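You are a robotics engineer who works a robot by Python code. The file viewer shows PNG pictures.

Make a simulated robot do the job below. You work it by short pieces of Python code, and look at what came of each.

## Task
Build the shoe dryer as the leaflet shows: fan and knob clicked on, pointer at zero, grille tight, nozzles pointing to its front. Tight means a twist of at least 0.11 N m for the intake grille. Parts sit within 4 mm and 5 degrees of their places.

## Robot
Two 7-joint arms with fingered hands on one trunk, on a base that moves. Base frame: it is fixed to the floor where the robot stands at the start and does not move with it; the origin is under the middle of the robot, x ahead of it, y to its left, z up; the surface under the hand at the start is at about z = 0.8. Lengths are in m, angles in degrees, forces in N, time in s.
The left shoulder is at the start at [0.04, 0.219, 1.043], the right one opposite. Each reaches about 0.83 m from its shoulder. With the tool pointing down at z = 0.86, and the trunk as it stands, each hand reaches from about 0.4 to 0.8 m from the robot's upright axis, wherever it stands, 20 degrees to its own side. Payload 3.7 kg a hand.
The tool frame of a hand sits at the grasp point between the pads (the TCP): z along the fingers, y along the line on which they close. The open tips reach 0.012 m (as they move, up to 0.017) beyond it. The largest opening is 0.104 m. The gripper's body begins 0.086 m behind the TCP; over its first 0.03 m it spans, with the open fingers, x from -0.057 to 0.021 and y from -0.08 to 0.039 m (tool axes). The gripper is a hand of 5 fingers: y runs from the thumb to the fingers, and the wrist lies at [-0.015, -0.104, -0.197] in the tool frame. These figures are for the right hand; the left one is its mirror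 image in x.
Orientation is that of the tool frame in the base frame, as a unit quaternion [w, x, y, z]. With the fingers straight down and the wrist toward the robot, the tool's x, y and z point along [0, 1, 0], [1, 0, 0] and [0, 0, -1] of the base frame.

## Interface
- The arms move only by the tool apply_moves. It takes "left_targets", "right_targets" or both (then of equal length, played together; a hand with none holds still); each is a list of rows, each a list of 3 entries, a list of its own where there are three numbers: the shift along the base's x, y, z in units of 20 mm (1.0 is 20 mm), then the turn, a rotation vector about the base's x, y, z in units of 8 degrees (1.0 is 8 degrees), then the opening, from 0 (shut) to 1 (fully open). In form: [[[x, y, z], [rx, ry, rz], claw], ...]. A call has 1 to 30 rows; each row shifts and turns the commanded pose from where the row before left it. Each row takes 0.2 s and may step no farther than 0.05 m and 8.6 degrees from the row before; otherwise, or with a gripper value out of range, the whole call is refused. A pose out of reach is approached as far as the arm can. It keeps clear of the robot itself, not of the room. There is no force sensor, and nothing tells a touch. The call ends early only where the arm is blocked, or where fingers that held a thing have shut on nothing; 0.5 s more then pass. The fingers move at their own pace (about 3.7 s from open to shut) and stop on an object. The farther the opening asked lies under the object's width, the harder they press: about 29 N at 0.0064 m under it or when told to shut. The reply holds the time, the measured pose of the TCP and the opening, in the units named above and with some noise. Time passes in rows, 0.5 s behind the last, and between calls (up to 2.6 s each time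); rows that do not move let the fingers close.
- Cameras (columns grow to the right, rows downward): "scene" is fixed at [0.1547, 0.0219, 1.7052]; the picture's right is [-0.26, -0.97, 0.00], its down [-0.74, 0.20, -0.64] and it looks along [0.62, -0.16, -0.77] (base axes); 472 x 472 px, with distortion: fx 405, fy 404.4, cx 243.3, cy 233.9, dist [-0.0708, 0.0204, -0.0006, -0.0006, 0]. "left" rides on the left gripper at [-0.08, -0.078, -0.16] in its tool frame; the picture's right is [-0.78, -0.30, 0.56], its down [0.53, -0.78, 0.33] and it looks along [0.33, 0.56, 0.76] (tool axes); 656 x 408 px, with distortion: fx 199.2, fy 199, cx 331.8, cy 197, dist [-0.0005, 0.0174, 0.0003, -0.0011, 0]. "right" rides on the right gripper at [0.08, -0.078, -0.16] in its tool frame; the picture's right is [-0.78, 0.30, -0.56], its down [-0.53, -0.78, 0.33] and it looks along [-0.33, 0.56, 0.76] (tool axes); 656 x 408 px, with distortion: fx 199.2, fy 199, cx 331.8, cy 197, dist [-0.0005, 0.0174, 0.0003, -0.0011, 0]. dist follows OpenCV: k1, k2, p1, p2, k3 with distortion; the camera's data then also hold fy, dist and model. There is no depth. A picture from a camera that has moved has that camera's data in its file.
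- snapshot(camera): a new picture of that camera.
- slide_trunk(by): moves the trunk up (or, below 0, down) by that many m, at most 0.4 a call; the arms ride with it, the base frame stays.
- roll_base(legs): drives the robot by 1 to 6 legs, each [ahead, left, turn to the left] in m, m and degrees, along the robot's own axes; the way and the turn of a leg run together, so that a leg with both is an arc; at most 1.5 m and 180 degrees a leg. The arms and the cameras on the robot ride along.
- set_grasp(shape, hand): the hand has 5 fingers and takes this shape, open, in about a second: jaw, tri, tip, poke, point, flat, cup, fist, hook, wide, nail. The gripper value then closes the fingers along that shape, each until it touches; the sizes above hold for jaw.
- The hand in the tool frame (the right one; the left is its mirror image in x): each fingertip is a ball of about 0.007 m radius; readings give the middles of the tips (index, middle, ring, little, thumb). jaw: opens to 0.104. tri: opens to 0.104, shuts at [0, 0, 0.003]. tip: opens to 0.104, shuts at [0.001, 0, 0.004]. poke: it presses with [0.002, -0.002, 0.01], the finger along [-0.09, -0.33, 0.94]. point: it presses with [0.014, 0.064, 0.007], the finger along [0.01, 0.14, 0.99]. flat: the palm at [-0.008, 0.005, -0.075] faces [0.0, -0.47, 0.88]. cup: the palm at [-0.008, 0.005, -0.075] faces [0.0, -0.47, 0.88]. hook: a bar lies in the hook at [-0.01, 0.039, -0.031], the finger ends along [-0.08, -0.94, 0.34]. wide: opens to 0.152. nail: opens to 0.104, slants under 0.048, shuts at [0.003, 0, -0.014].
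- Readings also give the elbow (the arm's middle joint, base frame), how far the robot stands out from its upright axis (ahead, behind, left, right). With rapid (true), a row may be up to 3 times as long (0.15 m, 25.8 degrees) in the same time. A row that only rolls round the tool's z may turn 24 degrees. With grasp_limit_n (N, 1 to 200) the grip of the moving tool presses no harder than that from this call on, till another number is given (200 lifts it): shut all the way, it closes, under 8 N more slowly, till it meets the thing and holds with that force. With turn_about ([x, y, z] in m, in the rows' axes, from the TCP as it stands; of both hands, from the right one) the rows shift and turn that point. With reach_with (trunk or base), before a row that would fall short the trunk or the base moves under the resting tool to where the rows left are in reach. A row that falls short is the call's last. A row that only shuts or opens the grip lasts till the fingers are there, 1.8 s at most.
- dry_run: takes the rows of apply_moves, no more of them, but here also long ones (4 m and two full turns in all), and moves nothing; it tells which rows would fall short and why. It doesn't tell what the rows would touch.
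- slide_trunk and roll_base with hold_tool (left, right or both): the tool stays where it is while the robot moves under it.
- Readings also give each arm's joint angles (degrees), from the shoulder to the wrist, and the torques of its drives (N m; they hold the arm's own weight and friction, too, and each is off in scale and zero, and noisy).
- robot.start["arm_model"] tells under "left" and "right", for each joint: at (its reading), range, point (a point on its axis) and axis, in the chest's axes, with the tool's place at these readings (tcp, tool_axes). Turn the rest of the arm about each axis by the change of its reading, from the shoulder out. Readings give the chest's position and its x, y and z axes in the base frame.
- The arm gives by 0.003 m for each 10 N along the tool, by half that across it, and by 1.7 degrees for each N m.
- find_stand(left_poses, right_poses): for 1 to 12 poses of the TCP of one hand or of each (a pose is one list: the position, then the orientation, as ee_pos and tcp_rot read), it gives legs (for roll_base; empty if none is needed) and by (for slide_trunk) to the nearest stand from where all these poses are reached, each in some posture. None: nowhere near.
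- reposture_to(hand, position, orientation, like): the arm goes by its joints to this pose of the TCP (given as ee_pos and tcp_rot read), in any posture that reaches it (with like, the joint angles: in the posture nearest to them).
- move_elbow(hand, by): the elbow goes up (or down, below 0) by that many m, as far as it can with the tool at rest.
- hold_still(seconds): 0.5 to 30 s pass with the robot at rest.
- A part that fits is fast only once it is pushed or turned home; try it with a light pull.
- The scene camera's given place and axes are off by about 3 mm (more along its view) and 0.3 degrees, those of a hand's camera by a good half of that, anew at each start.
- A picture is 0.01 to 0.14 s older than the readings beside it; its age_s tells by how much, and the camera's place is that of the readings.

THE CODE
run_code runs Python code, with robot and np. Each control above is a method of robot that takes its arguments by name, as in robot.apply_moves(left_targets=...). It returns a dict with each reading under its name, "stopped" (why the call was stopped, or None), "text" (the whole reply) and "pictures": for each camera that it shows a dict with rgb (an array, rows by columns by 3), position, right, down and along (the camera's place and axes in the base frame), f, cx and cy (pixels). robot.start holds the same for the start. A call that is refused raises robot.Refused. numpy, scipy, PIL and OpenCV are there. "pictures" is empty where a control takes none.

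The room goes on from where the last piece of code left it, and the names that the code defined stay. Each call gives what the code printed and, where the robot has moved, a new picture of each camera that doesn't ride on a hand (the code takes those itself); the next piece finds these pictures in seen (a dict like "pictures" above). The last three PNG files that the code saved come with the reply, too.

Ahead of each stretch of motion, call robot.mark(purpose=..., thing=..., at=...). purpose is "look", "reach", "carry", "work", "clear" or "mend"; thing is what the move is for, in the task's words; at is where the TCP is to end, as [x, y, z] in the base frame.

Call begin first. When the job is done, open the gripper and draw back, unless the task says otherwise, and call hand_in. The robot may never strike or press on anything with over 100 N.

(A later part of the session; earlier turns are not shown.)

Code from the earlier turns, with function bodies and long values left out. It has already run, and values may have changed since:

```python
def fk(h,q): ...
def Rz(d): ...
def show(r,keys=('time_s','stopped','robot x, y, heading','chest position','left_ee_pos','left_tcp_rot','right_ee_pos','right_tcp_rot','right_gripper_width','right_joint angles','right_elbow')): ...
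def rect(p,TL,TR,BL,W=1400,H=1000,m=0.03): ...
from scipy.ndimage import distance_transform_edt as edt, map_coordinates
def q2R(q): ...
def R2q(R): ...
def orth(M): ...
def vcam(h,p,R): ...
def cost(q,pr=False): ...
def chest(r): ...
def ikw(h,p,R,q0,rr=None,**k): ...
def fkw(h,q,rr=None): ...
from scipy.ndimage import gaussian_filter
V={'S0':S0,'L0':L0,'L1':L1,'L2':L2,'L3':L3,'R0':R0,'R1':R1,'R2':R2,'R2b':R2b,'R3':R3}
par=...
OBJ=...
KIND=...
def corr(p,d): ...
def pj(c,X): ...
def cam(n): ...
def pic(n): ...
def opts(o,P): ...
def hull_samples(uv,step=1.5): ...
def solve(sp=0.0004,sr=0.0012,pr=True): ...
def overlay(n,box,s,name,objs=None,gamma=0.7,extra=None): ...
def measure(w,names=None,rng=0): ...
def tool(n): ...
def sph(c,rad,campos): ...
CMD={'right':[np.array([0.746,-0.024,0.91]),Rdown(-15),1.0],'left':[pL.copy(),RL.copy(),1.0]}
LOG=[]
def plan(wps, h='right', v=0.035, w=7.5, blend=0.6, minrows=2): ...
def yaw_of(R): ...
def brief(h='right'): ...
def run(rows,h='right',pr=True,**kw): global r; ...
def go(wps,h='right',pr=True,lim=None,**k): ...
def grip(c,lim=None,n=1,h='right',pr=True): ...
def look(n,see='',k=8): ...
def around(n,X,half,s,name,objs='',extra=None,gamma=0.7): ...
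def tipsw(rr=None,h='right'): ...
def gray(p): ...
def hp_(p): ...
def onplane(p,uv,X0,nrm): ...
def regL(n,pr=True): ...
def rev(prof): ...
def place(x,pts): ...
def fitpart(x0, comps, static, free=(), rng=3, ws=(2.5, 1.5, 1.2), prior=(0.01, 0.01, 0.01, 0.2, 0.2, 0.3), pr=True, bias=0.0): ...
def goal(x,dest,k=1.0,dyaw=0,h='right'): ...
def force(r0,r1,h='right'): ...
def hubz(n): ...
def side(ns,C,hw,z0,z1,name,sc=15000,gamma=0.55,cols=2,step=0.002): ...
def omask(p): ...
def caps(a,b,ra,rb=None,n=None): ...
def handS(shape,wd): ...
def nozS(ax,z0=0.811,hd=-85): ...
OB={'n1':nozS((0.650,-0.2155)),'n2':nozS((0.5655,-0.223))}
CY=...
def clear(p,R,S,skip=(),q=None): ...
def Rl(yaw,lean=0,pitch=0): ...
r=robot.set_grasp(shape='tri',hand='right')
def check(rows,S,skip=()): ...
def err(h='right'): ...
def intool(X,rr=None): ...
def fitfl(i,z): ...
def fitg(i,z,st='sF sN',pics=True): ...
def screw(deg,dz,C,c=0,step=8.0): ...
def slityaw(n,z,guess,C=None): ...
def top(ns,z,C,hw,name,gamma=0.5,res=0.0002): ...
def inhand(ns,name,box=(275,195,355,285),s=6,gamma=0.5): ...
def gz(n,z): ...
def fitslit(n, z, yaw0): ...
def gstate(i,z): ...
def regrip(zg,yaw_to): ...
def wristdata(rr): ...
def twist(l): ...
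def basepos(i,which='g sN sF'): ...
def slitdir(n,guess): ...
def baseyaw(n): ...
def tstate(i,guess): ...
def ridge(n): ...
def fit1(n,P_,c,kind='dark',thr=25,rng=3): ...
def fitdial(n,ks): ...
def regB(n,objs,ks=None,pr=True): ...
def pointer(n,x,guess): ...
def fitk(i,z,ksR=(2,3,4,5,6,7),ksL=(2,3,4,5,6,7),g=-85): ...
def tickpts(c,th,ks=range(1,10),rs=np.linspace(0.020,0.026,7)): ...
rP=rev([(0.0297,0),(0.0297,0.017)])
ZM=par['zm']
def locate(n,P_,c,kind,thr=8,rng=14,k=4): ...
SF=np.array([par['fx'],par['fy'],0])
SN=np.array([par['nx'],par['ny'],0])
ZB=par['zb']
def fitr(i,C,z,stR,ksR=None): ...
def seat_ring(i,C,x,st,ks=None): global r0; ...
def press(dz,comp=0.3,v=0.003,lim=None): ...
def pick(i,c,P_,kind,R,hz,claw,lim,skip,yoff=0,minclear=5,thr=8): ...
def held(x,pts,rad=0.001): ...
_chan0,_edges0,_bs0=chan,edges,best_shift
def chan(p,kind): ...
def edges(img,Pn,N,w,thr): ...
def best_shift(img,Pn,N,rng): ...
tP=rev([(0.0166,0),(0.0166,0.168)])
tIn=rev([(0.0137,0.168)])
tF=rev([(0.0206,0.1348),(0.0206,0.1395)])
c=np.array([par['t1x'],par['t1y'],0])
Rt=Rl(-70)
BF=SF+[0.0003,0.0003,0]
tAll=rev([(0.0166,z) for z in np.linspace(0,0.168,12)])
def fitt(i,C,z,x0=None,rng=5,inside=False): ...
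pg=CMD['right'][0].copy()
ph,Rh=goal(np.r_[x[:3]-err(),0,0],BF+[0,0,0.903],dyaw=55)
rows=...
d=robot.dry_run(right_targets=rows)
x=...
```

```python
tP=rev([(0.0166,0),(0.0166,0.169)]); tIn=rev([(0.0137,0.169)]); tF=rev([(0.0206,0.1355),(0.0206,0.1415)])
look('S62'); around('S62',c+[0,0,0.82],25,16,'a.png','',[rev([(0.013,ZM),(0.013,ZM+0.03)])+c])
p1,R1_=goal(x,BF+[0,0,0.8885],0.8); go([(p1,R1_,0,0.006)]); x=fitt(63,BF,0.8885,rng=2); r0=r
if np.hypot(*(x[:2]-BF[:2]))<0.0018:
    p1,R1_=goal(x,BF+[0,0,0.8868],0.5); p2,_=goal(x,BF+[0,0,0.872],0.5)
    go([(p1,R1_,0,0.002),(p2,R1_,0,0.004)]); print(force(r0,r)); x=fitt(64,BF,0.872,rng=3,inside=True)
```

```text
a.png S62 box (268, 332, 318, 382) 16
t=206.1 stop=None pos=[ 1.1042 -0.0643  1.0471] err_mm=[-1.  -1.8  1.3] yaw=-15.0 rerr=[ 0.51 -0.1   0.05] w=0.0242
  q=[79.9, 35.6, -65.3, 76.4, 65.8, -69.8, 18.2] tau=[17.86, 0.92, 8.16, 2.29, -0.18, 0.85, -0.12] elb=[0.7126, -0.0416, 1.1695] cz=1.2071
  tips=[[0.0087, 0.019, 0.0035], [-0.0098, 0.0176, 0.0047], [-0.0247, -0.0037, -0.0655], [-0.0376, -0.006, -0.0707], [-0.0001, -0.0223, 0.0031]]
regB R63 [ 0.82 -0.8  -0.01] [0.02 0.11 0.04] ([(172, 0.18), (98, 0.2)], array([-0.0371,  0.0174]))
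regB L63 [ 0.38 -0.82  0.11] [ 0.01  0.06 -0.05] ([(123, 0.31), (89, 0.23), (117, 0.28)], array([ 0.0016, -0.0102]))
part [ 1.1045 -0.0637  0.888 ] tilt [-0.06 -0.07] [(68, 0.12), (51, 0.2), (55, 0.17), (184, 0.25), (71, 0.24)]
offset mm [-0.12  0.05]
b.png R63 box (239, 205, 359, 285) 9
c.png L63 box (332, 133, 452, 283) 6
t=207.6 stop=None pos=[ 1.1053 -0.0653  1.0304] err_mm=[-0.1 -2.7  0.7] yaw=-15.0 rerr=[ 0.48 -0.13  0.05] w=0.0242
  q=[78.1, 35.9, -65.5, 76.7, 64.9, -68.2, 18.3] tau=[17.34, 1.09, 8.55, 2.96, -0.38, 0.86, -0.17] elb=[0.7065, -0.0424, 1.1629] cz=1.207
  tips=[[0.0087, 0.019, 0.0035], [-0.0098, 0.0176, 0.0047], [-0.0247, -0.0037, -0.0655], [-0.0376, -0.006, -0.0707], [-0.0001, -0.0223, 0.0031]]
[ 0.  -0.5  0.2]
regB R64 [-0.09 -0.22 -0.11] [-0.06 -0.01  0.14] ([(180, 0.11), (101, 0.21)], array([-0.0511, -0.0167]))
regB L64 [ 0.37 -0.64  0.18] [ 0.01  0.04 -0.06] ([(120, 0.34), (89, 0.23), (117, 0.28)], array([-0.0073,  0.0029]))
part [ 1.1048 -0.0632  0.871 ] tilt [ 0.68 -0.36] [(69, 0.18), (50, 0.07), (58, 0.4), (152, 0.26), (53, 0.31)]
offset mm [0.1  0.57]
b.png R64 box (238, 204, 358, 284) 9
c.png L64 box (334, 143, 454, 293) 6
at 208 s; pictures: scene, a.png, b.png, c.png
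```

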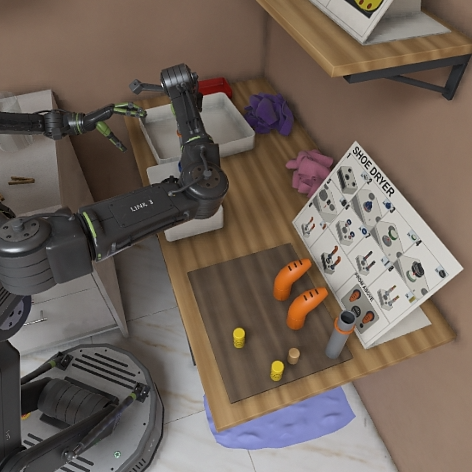

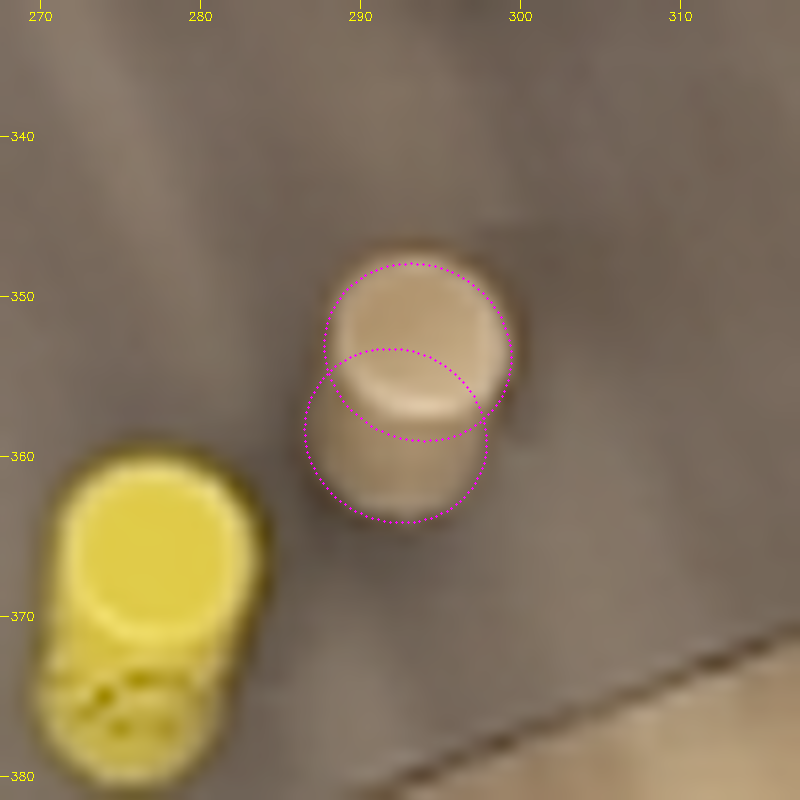

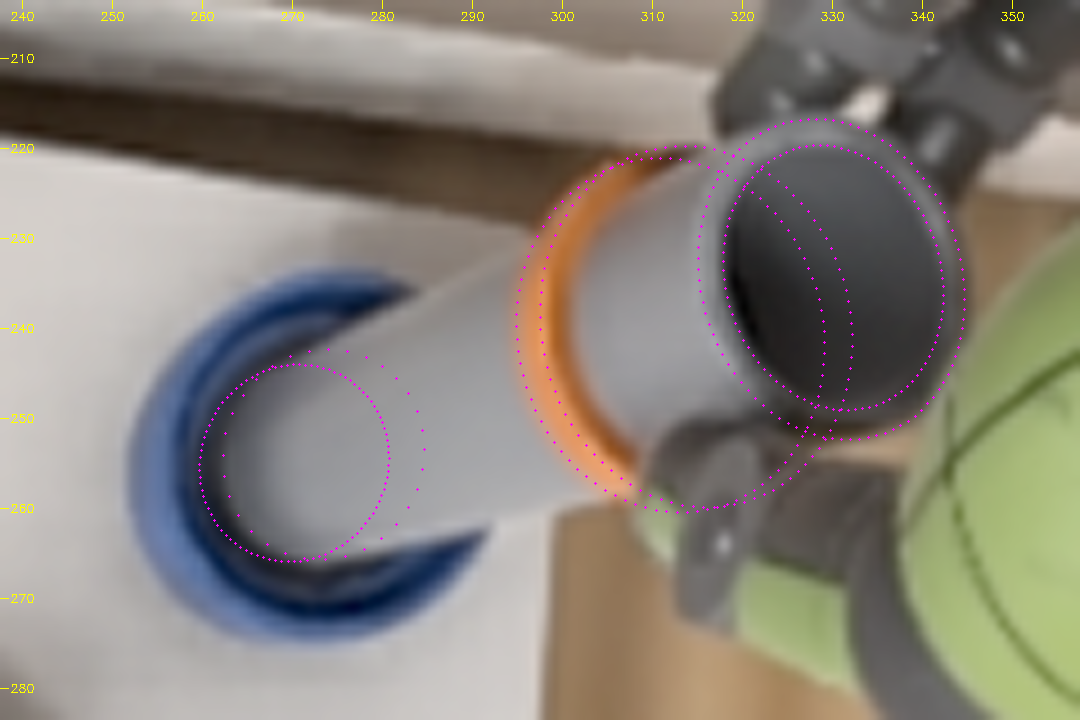

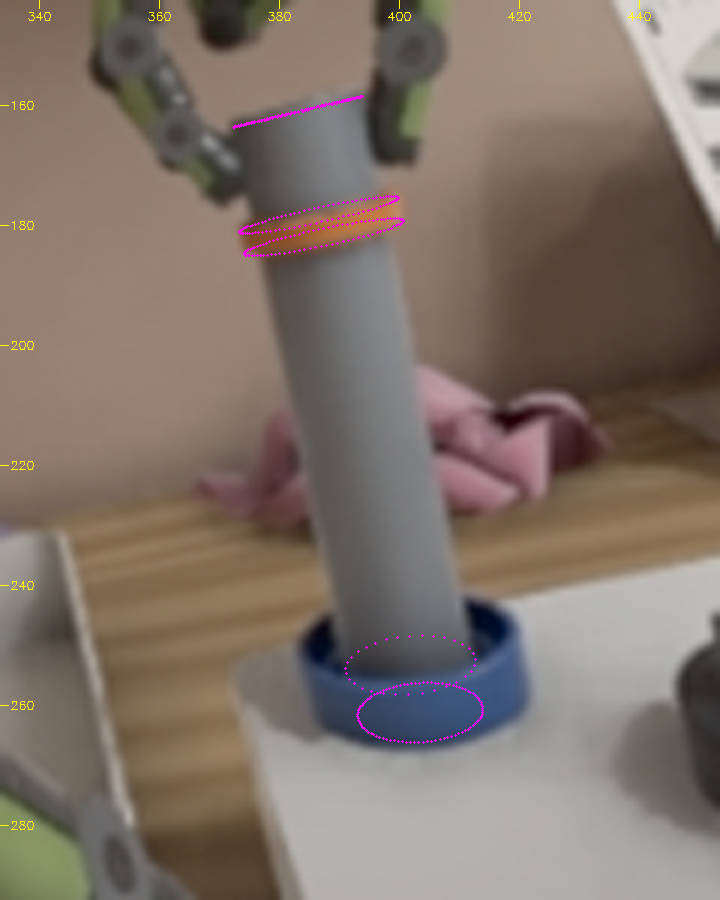

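```python
robot.mark(purpose='work',thing='first tube',at=(CMD['right'][0]-[0,0,0.016]).tolist())
def bottom(target=13,step=0.009,maxn=5,first=np.zeros(3)):
    e0=err()[2]
    for k in range(maxn):
        go([(CMD['right'][0]+[0,0,-step]+(first if k==0 else 0),None,0,0.004)],pr=False); f=-force(r0,r)[2]; e=err()[2]-e0; print('z',r['right_ee_pos'][2],'err',(err()*1000).round(1),'F',force(r0,r))
        if e>0.002 and f>3: break
    if 3<f<target-2: press((target-f)/1700,0.25)
bottom(first=np.array([0.0004,0.001,0])); zz=0.871+r['right_ee_pos'][2]-1.0304; x=fitt(65,BF,zz,rng=4,inside=True)
```

```text
z 1.0223 err [-1.3 -2.8  1.6] F [ 0.3 -0.3 -0.2]
z 1.014 err [ 0.2 -2.1  2.3] F [ 0.7 -0.3 -0.7]
z 1.0048 err [-0.2 -2.   2.1] F [ 0.3 -0.3 -0.3]
z 0.9964 err [-1.2 -1.3  2.7] F [ 0.2 -0.6  0.1]
z 0.9936 err [ 0.3 -0.9  8.9] F [-0.1  0.8 -9.7]
t=214.4 stop=None pos=[ 1.1061 -0.063   0.9933] err_mm=[ 0.7 -1.5 10.5] yaw=-15.1 rerr=[ 0.42 -0.61 -0.11] w=0.0241
  q=[73.9, 35.8, -66.0, 76.6, 62.3, -63.9, 18.8] tau=[9.94, 0.02, 3.06, 1.82, 0.15, -0.3, -0.18] elb=[0.7062, -0.0413, 1.142] cz=1.2075
  tips=[[0.0093, 0.0178, 0.0037], [-0.0098, 0.0176, 0.0047], [-0.0247, -0.0037, -0.0655], [-0.0376, -0.006, -0.0707], [-0.001, -0.0228, 0.0025]]
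force [  1.4   1.  -13.3]
regB R65 [-2.41 -1.96  0.75] [ 0.28 -0.17  0.54] ([(22, 1.8), (65, 2.87)], array([-0.0333, -0.0266]))
regB L65 [ 0.44 -0.72  0.29] [-0.    0.04 -0.05] ([(119, 0.27), (89, 0.22), (117, 0.22)], array([-0.0081, -0.0026]))
part [ 1.105  -0.0507  0.8364] tilt [2.38 0.5 ] [(66, 0.21), (36, 1.28), (32, 0.15), (111, 0.3), (47, 0.38)]
offset mm [ 0.37 13.02]
b.png R65 box (243, 210, 363, 290) 9
c.png L65 box (339, 165, 459, 315) 6
at 214 s; pictures: scene, b.png, c.png
```

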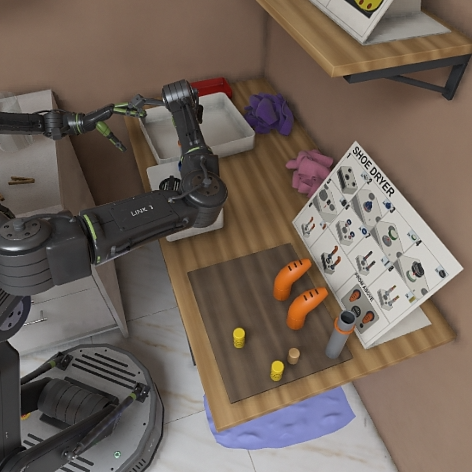

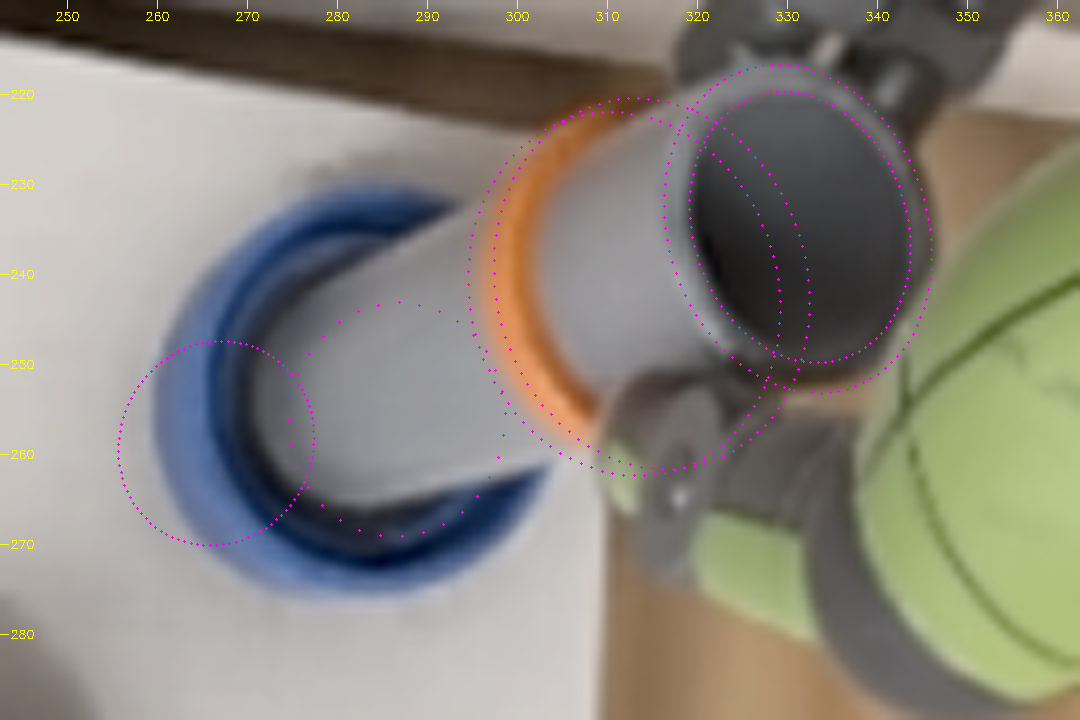

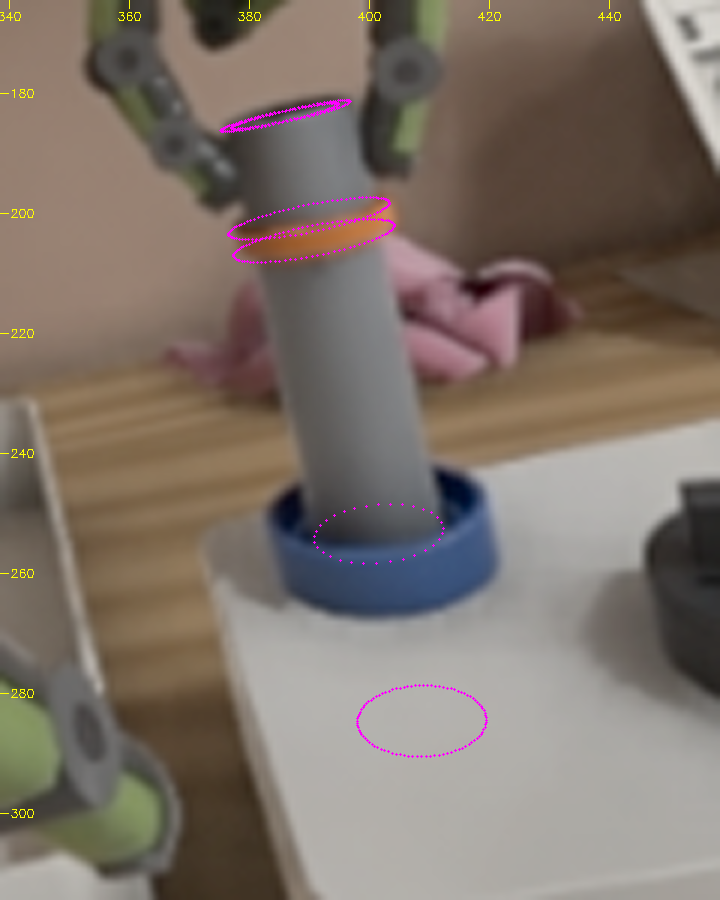

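```python
import inspect
print(CMD['right'], r.keys())
print(CY, {k:np.array(v).shape for k,v in OB.items()})
print(par)
```

```text
[array([ 1.1054, -0.0615,  0.9828]), array([[ 0.2588,  0.9659,  0.0109],
       [ 0.9659, -0.2588, -0.0059],
       [-0.0029,  0.012 , -0.9999]]), 0.0] dict_keys(['stopped', 'text', 'time_s', 'left_ee_pos', 'left_tcp_rot', 'left_gripper_width', 'left_shape', 'left_fingertips', 'left_joint angles', 'left_joint torques', 'left_elbow', 'right_ee_pos', 'right_tcp_rot', 'right_gripper_width', 'right_shape', 'right_fingertips', 'right_joint angles', 'right_joint torques', 'right_elbow', "right joints allow a turn about the tool's z of", 'trunk travel left (down, up)', 'robot x, y, heading', 'stands out', 'chest position', 'chest axes', 'pictures'])
{'t2': (np.float64(0.46941418853182504), np.float64(-0.2820202913897196), 0.017, 0.979), 'y1': (np.float64(0.5460568496456215), np.float64(-0.07761928766583581), 0.013, 0.865), 'y2': (np.float64(0.45042997614885216), np.float64(-0.1377558716168168), 0.013, 0.865), 'gB': (np.float64(1.0203756363676), np.float64(-0.001248379468010832), 0.036, 0.912), 'kB': (np.float64(0.9313), np.float64(0.0073), 0.014, 0.897), 'b1': (0.985, -0.033, 0.11, 0.877), 'b2': (1.06, -0.027, 0.11, 0.877), 'rF': (np.float64(1.104355655444284), np.float64(-0.06405497232437146), 0.03, 0.894), 'rN': (np.float64(0.9491117597353868), np.float64(-0.07778546678648494), 0.03, 0.894)} {'n1': (19, 4), 'n2': (19, 4), 't2f': (32, 4)}
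{'zm': np.float64(0.811250757689889), 'zb': np.float64(0.8764744072052646), 'wx': np.float64(1.0203756363676), 'wy': np.float64(-0.001248379468010832), 'wR': np.float64(0.031125777168614803), 'wh': np.float64(0.005995759247646819), 'wr': np.float64(0.022000000000000026), 'nx': np.float64(0.9491117597353868), 'ny': np.float64(-0.07778546678648494), 'fx': np.float64(1.104355655444284), 'fy': np.float64(-0.06405497232437146), 'sR': np.float64(0.020531827750886387), 'sh': np.float64(0.008860207472179695), 'fanx': np.float64(0.7338560167974552), 'fany': np.float64(-0.02803359545060311), 'fanR': np.float64(0.023466607033984226), 'fanh': np.float64(0.010227486483364306), 'hubR': np.float64(0.00710697881549733), 'hubh': np.float64(0.029180368795951973), 'r1x': np.float64(0.617397865327533), 'r1y': np.float64(-0.0805898157196551), 'r2x': np.float64(0.48381263158326937), 'r2y': np.float64(-0.06900858859047136), 'rR': np.float64(0.02974405527700332), 'rh': np.float64(0.017175152191269197), 'y1x': np.float64(0.5460568496456215), 'y1y': np.float64(-0.07761928766583581), 'y2x': np.float64(0.45042997614885216), 'y2y': np.float64(-0.1377558716168168), 'yR': np.float64(0.01256952316765723), 'yh': np.float64(0.054152508711983315), 'flx': np.float64(0.7240359891436068), 'fly': np.float64(-0.2250710222373901), 'flR': np.float64(0.028050246211477815), 'flh': np.float64(0.014182585555040055), 'gx': np.float64(0.731881269003906), 'gy': np.float64(-0.10949972402959621), 'gR': np.float64(0.035411734913964744), 'gh': np.float64(0.01756283783380001), 'kx': np.float64(0.5401564581787508), 'ky': np.float64(-0.16094130573616042), 'kR': np.float64(0.014022904237718311), 'kh': np.float64(0.01683701294841322), 't1x': np.float64(0.47643931152067365), 't1y': np.float64(-0.18620689314579078), 't2x': np.float64(0.4698041730855862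), 't2y': np.float64(-0.2819958003436239), 'tR': np.float64(0.016753202568788334), 'th': np.float64(0.16798725556701927), 'flr': np.float64(0.02538756831562662), 'tr': np.float64(0.01372046609350987), 'tfR': np.float64(0.020947057309376224), 'tf0': np.float64(0.1403829277735818), 'tf1': np.float64(0.13421398691208486), 'n1x': np.float64(0.6485), 'n1y': np.float64(-0.215), 'n2x': np.float64(0.564), 'n2y': np.float64(-0.22250000000000003), 'nR': np.float64(0.01999999999999997), 'gz0': 0.8768, 'rFx': np.float64(1.1045694013868916), 'rFy': np.float64(-0.06373356688369952), 'rNx': np.float64(0.9482315990261481), 'rNy': np.float64(-0.0775215398946461)}
at 214 s; pictures: none, as the robot has not moved
```

```python
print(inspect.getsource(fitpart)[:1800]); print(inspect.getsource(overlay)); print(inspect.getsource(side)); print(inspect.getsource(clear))
look('R66'); look('L66'); look('S66')
from PIL import Image
Image.fromarray(np.clip(V['S66']['rgb'],0,255).astype(np.uint8)).resize((1416,1416),Image.LANCZOS).save('a.png')
Image.fromarray(np.clip(V['L66']['rgb'],0,255).astype(np.uint8)).resize((1312,816),Image.LANCZOS).save('b.png')
Image.fromarray(np.clip(V['R66']['rgb'],0,255).astype(np.uint8)).resize((1312,816),Image.LANCZOS).save('c.png')
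```

```text
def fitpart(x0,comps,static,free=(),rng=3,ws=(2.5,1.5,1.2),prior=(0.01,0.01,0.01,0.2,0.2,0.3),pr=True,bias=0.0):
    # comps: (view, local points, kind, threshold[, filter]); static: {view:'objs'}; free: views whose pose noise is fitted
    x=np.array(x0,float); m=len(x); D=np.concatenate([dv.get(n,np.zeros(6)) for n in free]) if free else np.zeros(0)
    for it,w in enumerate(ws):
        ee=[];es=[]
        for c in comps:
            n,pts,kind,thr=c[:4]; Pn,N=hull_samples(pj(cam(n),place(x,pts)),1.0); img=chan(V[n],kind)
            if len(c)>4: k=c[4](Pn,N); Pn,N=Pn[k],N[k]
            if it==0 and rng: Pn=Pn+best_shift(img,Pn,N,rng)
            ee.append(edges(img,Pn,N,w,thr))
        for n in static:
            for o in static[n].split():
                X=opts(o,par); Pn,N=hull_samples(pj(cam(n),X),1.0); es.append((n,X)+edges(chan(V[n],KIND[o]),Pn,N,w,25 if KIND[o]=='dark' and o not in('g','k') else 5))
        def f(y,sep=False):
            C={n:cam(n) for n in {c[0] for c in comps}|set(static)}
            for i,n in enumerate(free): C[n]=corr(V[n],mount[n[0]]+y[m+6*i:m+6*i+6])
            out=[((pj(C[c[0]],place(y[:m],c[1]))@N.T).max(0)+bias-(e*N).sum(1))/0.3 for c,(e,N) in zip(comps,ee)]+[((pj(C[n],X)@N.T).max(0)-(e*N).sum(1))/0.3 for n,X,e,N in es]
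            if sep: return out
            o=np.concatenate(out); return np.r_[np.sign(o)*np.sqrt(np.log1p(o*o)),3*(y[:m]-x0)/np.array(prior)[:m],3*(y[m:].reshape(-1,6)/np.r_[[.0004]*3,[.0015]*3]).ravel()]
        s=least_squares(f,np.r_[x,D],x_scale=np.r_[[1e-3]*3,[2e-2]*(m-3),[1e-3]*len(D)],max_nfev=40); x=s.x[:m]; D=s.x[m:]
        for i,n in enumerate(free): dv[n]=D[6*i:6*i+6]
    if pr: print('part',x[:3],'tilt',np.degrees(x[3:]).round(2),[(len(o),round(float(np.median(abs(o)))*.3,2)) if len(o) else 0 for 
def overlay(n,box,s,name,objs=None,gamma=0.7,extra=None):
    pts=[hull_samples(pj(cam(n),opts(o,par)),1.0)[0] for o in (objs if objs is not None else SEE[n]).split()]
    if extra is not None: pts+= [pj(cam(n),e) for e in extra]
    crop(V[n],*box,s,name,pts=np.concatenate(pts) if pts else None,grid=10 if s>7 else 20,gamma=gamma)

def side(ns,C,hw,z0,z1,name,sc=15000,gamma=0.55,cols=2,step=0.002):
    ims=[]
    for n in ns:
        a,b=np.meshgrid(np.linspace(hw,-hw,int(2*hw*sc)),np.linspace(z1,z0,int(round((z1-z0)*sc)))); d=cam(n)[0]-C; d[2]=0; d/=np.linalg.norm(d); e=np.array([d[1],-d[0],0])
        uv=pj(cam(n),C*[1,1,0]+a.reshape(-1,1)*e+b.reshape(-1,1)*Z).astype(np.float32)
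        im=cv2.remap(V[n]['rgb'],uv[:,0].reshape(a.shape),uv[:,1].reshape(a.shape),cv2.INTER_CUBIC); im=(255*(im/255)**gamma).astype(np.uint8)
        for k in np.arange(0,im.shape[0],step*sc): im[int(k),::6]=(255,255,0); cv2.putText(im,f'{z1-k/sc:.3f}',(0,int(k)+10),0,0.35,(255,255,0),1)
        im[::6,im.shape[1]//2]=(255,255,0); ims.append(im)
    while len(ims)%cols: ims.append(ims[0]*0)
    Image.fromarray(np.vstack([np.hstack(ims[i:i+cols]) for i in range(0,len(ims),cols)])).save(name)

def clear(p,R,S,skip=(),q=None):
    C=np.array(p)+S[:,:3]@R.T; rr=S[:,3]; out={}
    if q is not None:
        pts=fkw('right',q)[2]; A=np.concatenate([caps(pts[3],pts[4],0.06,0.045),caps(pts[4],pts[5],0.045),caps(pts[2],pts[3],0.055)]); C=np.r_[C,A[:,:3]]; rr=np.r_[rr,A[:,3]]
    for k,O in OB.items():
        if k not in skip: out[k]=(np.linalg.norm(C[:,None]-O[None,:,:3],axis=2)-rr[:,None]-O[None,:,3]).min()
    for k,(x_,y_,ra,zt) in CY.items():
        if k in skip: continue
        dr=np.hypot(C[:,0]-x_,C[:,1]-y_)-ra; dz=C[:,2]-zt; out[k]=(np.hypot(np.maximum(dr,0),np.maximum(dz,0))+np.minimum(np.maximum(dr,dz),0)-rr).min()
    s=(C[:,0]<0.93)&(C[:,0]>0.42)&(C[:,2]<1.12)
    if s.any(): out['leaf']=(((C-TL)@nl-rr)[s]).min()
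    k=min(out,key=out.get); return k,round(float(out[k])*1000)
at 214 s; pictures: a.png, b.png, c.png
```

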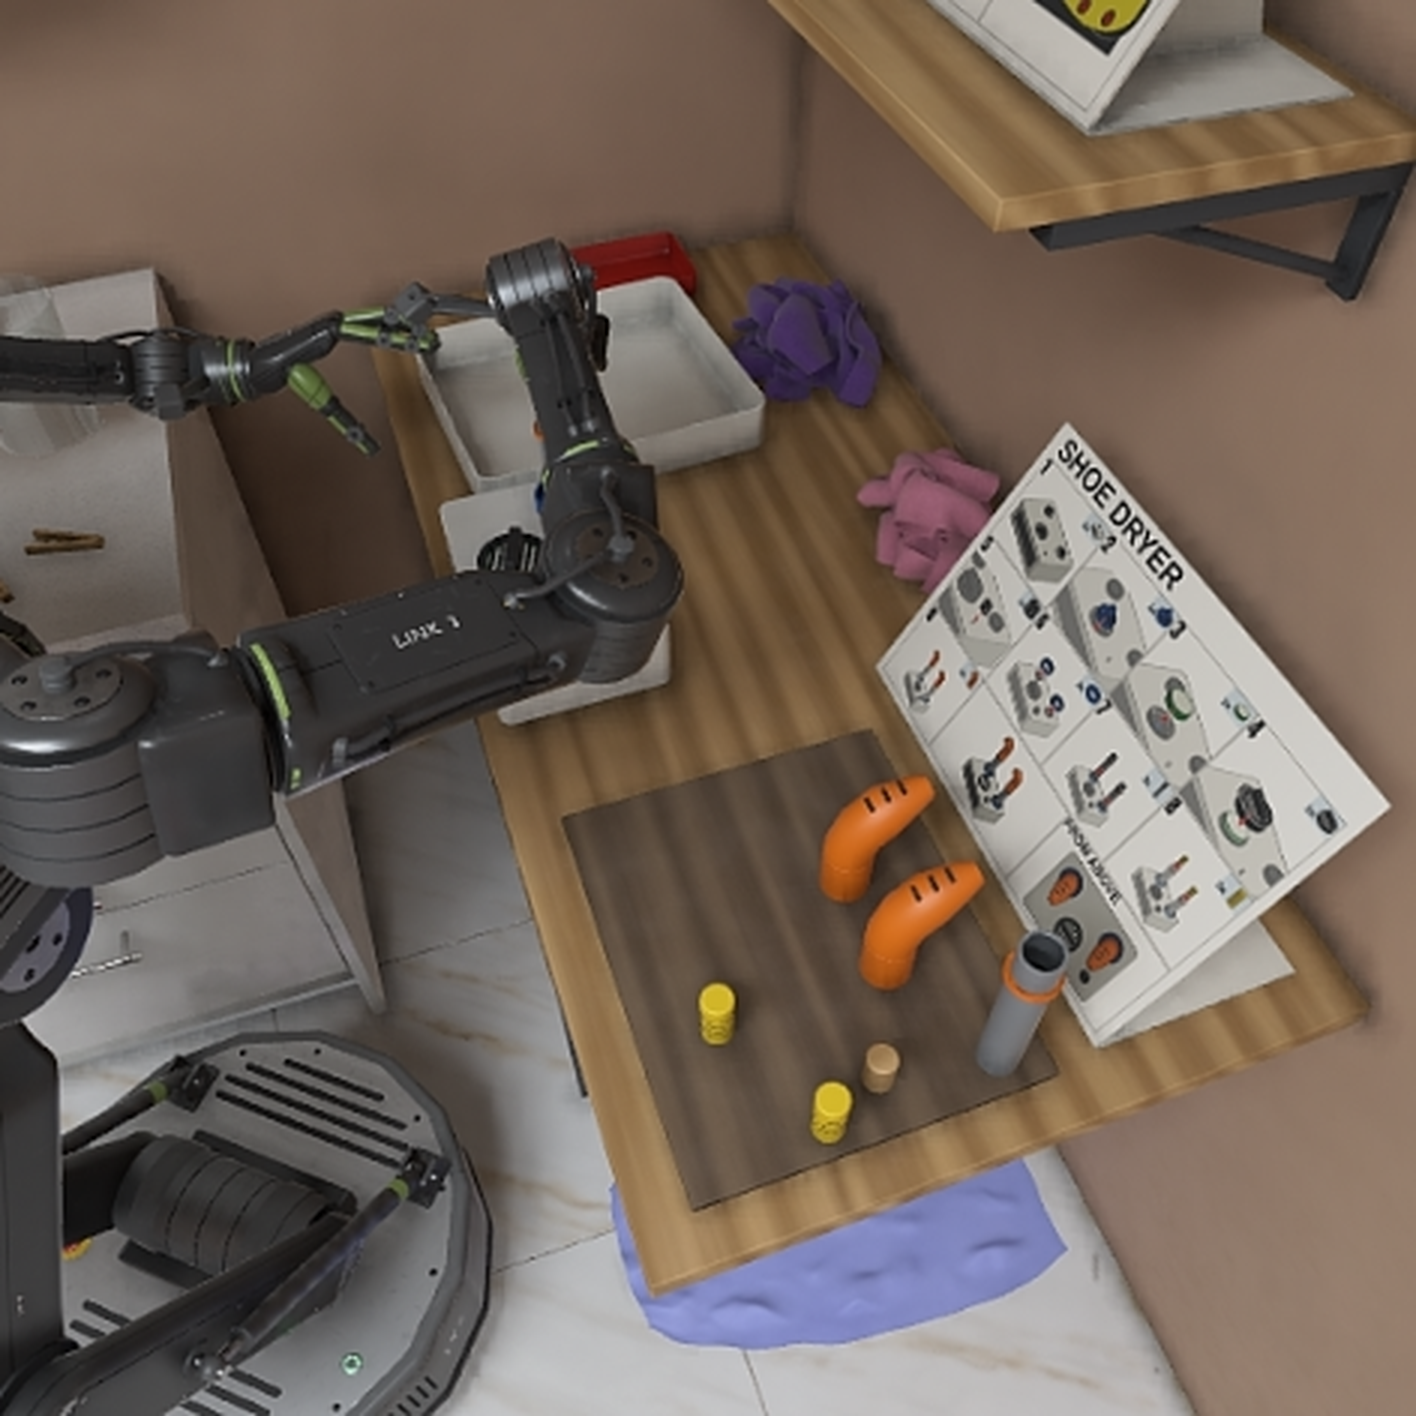

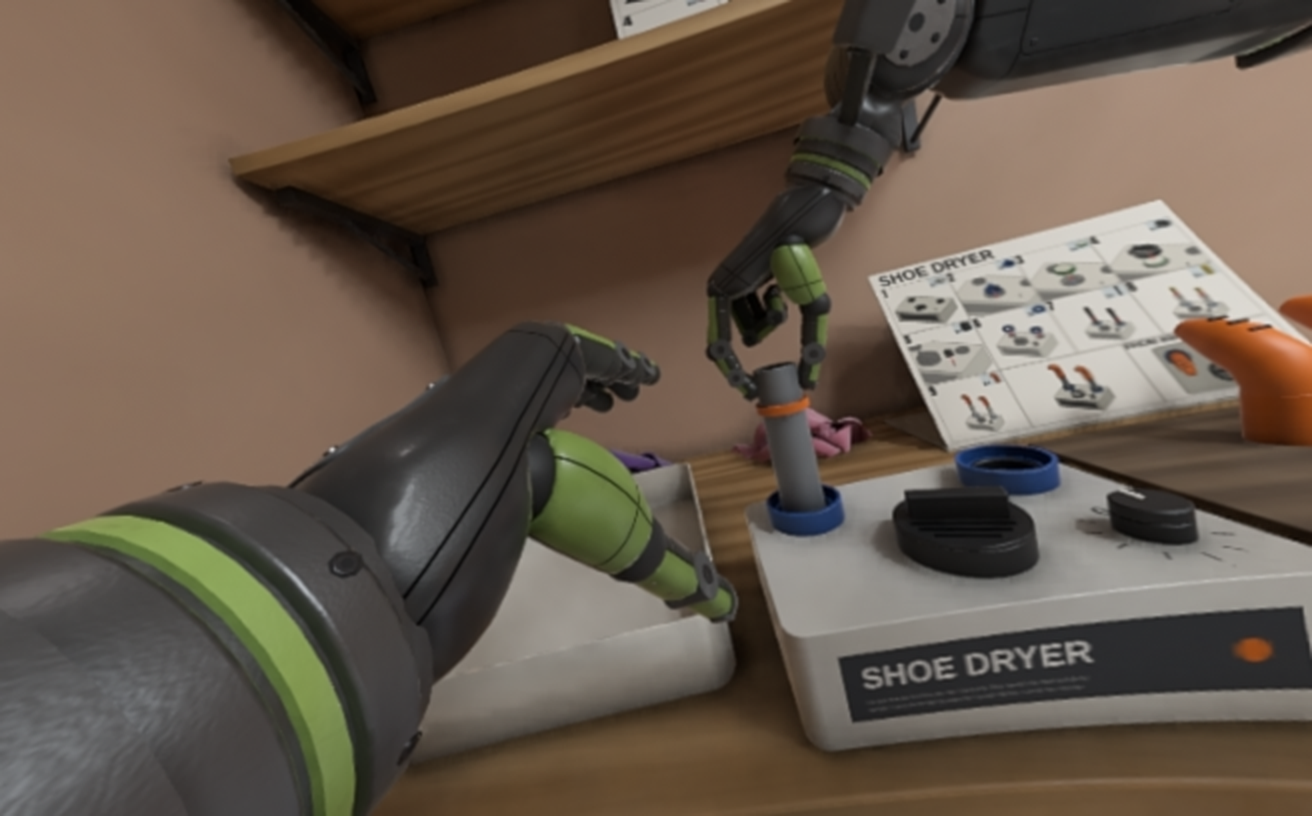

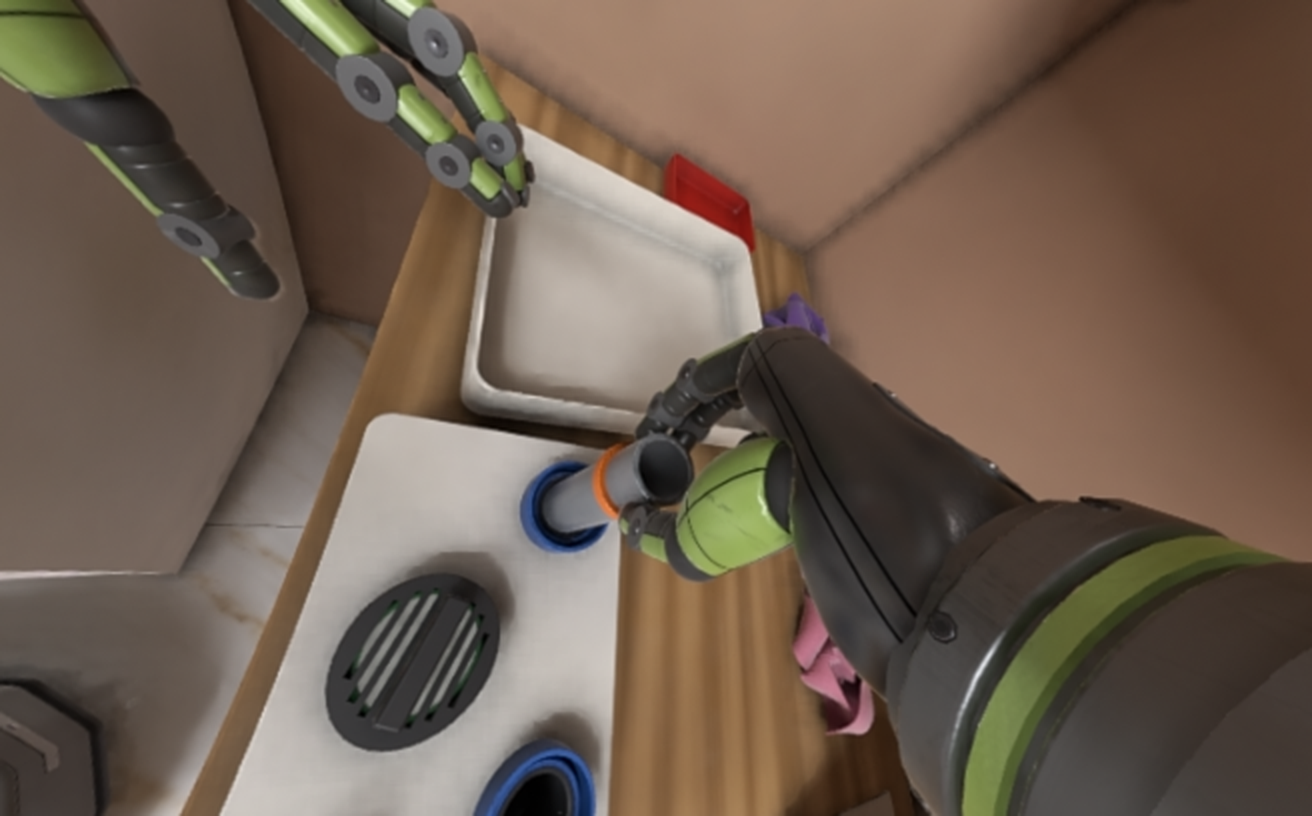

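```python
for rr_,c_ in LOG[-8:]: print(np.round(rr_['right_ee_pos'],4),c_[0].round(4),force(r0,rr_))
regB('L66','gB rF rN',(4,5,6)); regB('R66','gB rF',None)
def fitt2(i,C,z,rng=4,objsR='gB rF',ticks=None,show=True):
    R_,L_=f'R{i}',f'L{i}'
    if R_ not in V: look(R_); look(L_)
    regB(R_,objsR,ticks); regB(L_,'gB rF rN',(4,5,6))
    x=fitpart(np.r_[C[:2],z,0,0],[(R_,tIn,'dark',8),(R_,tF,'orange',8),(L_,tF,'orange',8),(L_,tP,'any',8,lambda P,N:np.abs(N[:,0])>0.8)],{},rng=rng,prior=(0.001,0.001,0.01,0.1,0.1))
    print('offset mm',((x[:2]-C[:2])*1000).round(2),'top',place(x,np.array([[0,0,0.169]]))[0].round(4)); ex=[place(x,q) for q in(tP,tF,tIn)]
    if show: around(R_,C*[1,1,0]+[0,0,z+0.1],(60,40),9,'b.png','',ex); around(L_,C*[1,1,0]+[0,0,z+0.1],(60,75),6,'c.png','',ex)
    return x
xt=fitt2(66,BF,0.835)
```

```text
[ 1.1042 -0.0643  1.0471] [ 1.1052 -0.0625  1.0458] [0. 0. 0.]
[ 1.1053 -0.0653  1.0304] [ 1.1054 -0.0626  1.0297] [ 0.  -0.5  0.2]
[ 1.1045 -0.0644  1.0223] [ 1.1058 -0.0616  1.0207] [ 0.3 -0.3 -0.2]
[ 1.106  -0.0637  1.014 ] [ 1.1058 -0.0616  1.0117] [ 0.7 -0.3 -0.7]
[ 1.1056 -0.0636  1.0048] [ 1.1058 -0.0616  1.0027] [ 0.3 -0.3 -0.3]
[ 1.1046 -0.0629  0.9964] [ 1.1058 -0.0616  0.9937] [ 0.2 -0.6  0.1]
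[ 1.1061 -0.0625  0.9936] [ 1.1058 -0.0616  0.9847] [-0.1  0.8 -9.7]
[ 1.1061 -0.063   0.9933] [ 1.1054 -0.0615  0.9828] [  1.4   1.  -13.3]
regB L66 [ 0.44 -0.71  0.34] [-0.    0.04 -0.05] ([(119, 0.27), (89, 0.22), (117, 0.22)], array([-0.0089, -0.0033]))
regB R66 [ 0.68  0.09 -0.44] [-0.02  0.05 -0.09] ([(217, 0.09), (110, 0.19)], array([0., 0.]))
regB R66 [ 0.68  0.09 -0.44] [-0.02  0.05 -0.09] ([(217, 0.1), (110, 0.19)], array([0., 0.]))
regB L66 [ 0.45 -0.7   0.32] [-0.    0.04 -0.05] ([(119, 0.3), (89, 0.21), (117, 0.3)], array([-0.0083, -0.0034]))
part [ 1.1036 -0.0638  0.8354] tilt [-0.24  0.51] [(64, 0.1), (52, 0.11), (32, 0.1), (108, 0.3)]
offset mm [-1.09 -0.09] top [ 1.1051 -0.0631  1.0044]
b.png R66 box (239, 207, 359, 287) 9
c.png L66 box (335, 150, 455, 300) 6
at 214 s; pictures: b.png, c.png
```

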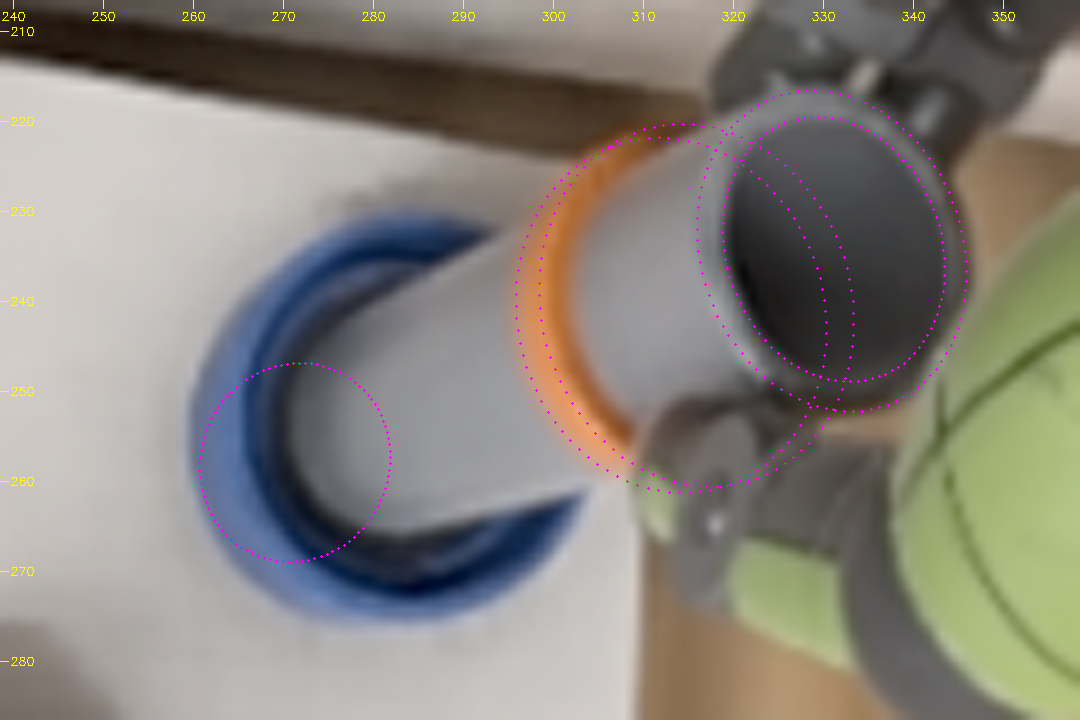

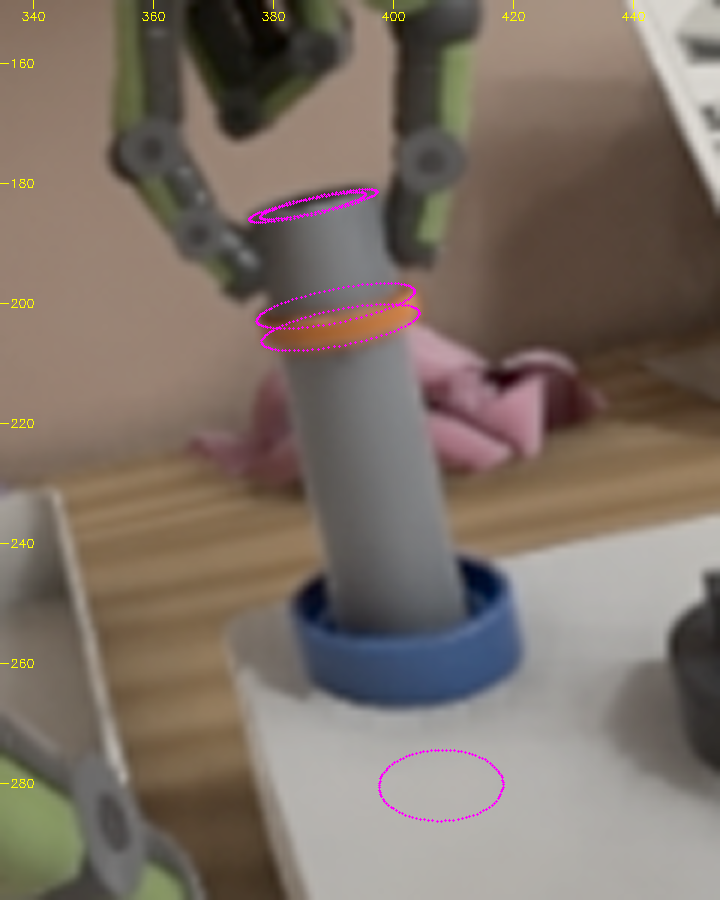

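```python
robot.mark(purpose='work',thing='tube (light pull to check its seat)',at=[1.106,-0.063,0.996])
go([([1.1058,-0.0616,0.9965],None,0,0.005)]); print(force(r0,r))
xt=fitt2(67,BF,0.837)
```

```text
t=215.7 stop=None pos=[ 1.1053 -0.0625  0.9984] err_mm=[-0.5 -0.9  1.9] yaw=-15.0 rerr=[ 0.48 -0.13  0.05] w=0.024
  q=[74.6, 35.8, -65.8, 76.9, 62.6, -65.3, 18.9] tau=[17.62, 0.42, 8.59, 2.77, -0.26, 0.7, -0.17] elb=[0.709, -0.0393, 1.1437] cz=1.2067
  tips=[[0.0093, 0.0178, 0.0037], [-0.0098, 0.0176, 0.0047], [-0.0247, -0.0037, -0.0655], [-0.0376, -0.006, -0.0707], [-0.001, -0.0228, 0.0025]]
[-0.8  0.1  0.6]
regB R67 [ 0.49 -0.59  0.1 ] [ 0.11  0.06 -0.01] ([(207, 0.09), (114, 0.19)], array([0., 0.]))
regB L67 [ 0.39 -0.72  0.23] [-0.01  0.04 -0.05] ([(124, 0.36), (89, 0.29), (118, 0.22)], array([-0.0038, -0.0049]))
part [ 1.1039 -0.064   0.8393] tilt [-0.56  0.2 ] [(52, 0.1), (51, 0.12), (33, 0.1), (118, 0.29)]
offset mm [-0.76 -0.23] top [ 1.1045 -0.0623  1.0083]
b.png R67 box (239, 206, 359, 286) 9
c.png L67 box (336, 149, 456, 299) 6
at 216 s; pictures: scene, b.png, c.png
```

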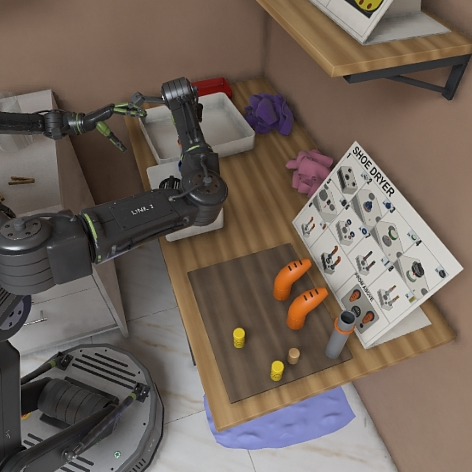

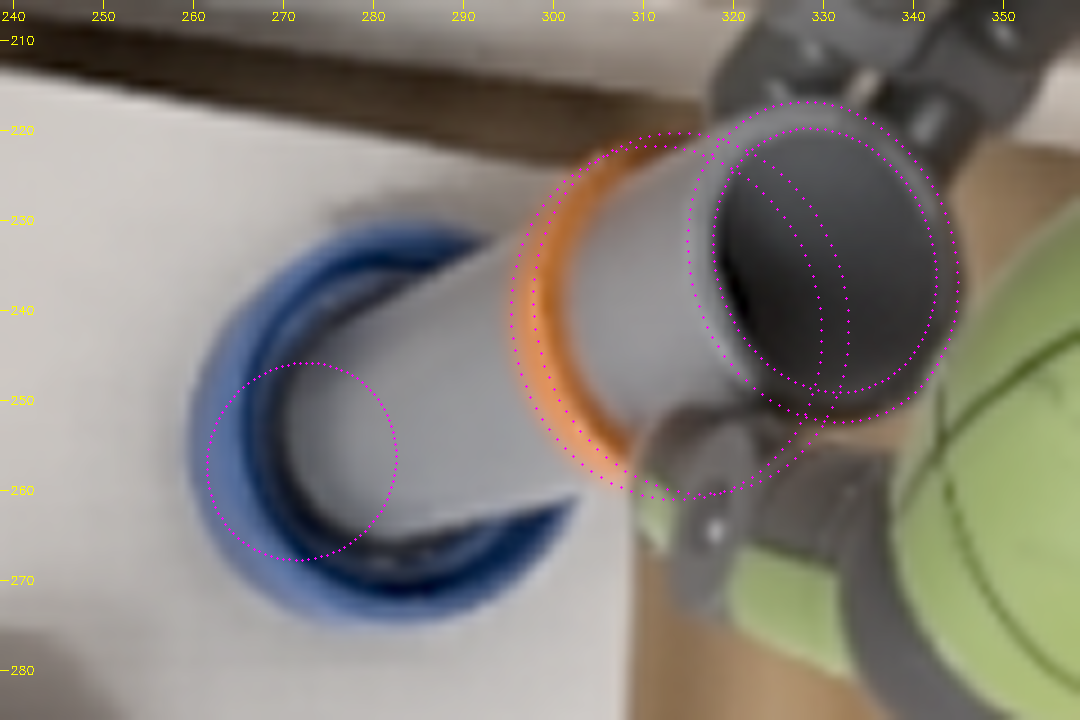

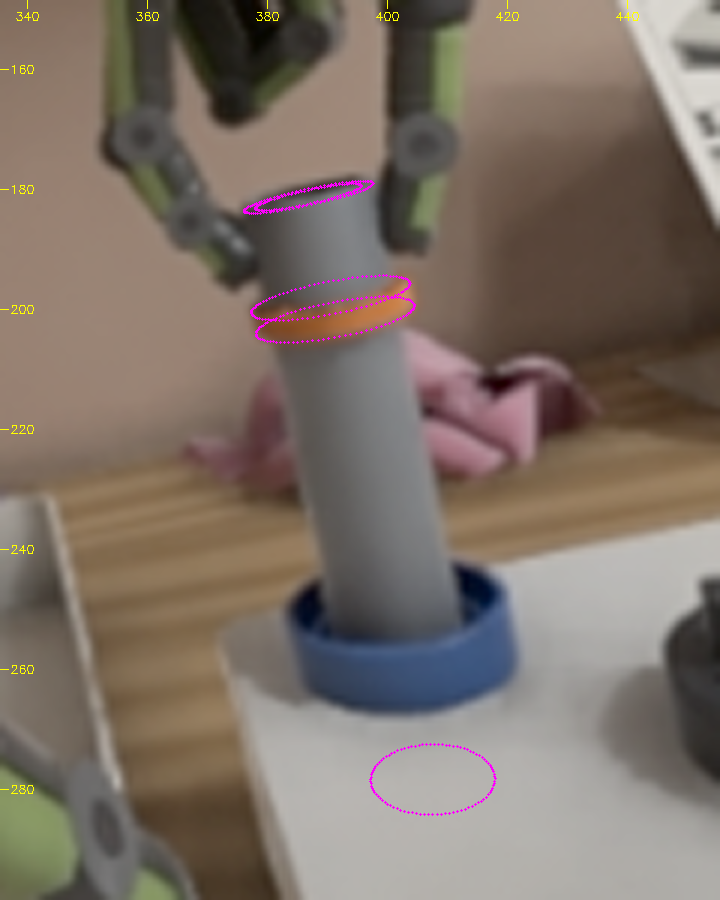

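```python
robot.mark(purpose='work',thing='tube (press home in the far socket)',at=[1.106,-0.063,0.992])
go([([1.1058,-0.0616,0.990],None,0,0.005),([1.1035,-0.0612,0.9765],None,0,0.004)],lim=26); print(force(r0,r))
xt=fitt2(68,BF,0.835)
```

```text
t=217.6 stop=None pos=[ 1.1055 -0.0621  0.9923] err_mm=[ 2.  -0.9 15.8] yaw=-15.1 rerr=[ 0.17 -1.24 -0.11] w=0.0208
  q=[73.3, 36.1, -65.5, 77.2, 61.6, -63.6, 19.1] tau=[4.74, 0.38, -1.23, 1.41, 0.92, -1.52, -0.26] elb=[0.7043, -0.0401, 1.1416] cz=1.207
  tips=[[0.0118, 0.0185, 0.0046], [-0.0079, 0.0168, 0.0035], [-0.0247, -0.0037, -0.0655], [-0.0376, -0.006, -0.0707], [0.0009, -0.0225, 0.0032]]
[ -0.8   3.4 -21.8]
regB R68 [ 0.84  0.39 -0.43] [-0.07  0.08 -0.11] ([(216, 0.07), (112, 0.1)], array([0., 0.]))
regB L68 [ 0.16 -0.48 -0.35] [-0.03  0.1   0.02] ([(119, 0.3), (89, 0.21), (117, 0.22)], array([0.0128, 0.0101]))
part [ 1.1036 -0.0639  0.8355] tilt [-0.74  0.45] [(59, 0.1), (52, 0.11), (34, 0.11), (108, 0.27)]
offset mm [-1.05 -0.12] top [ 1.1049 -0.0617  1.0045]
b.png R68 box (240, 206, 360, 286) 9
c.png L68 box (335, 150, 455, 300) 6
at 218 s; pictures: scene, b.png, c.png
```

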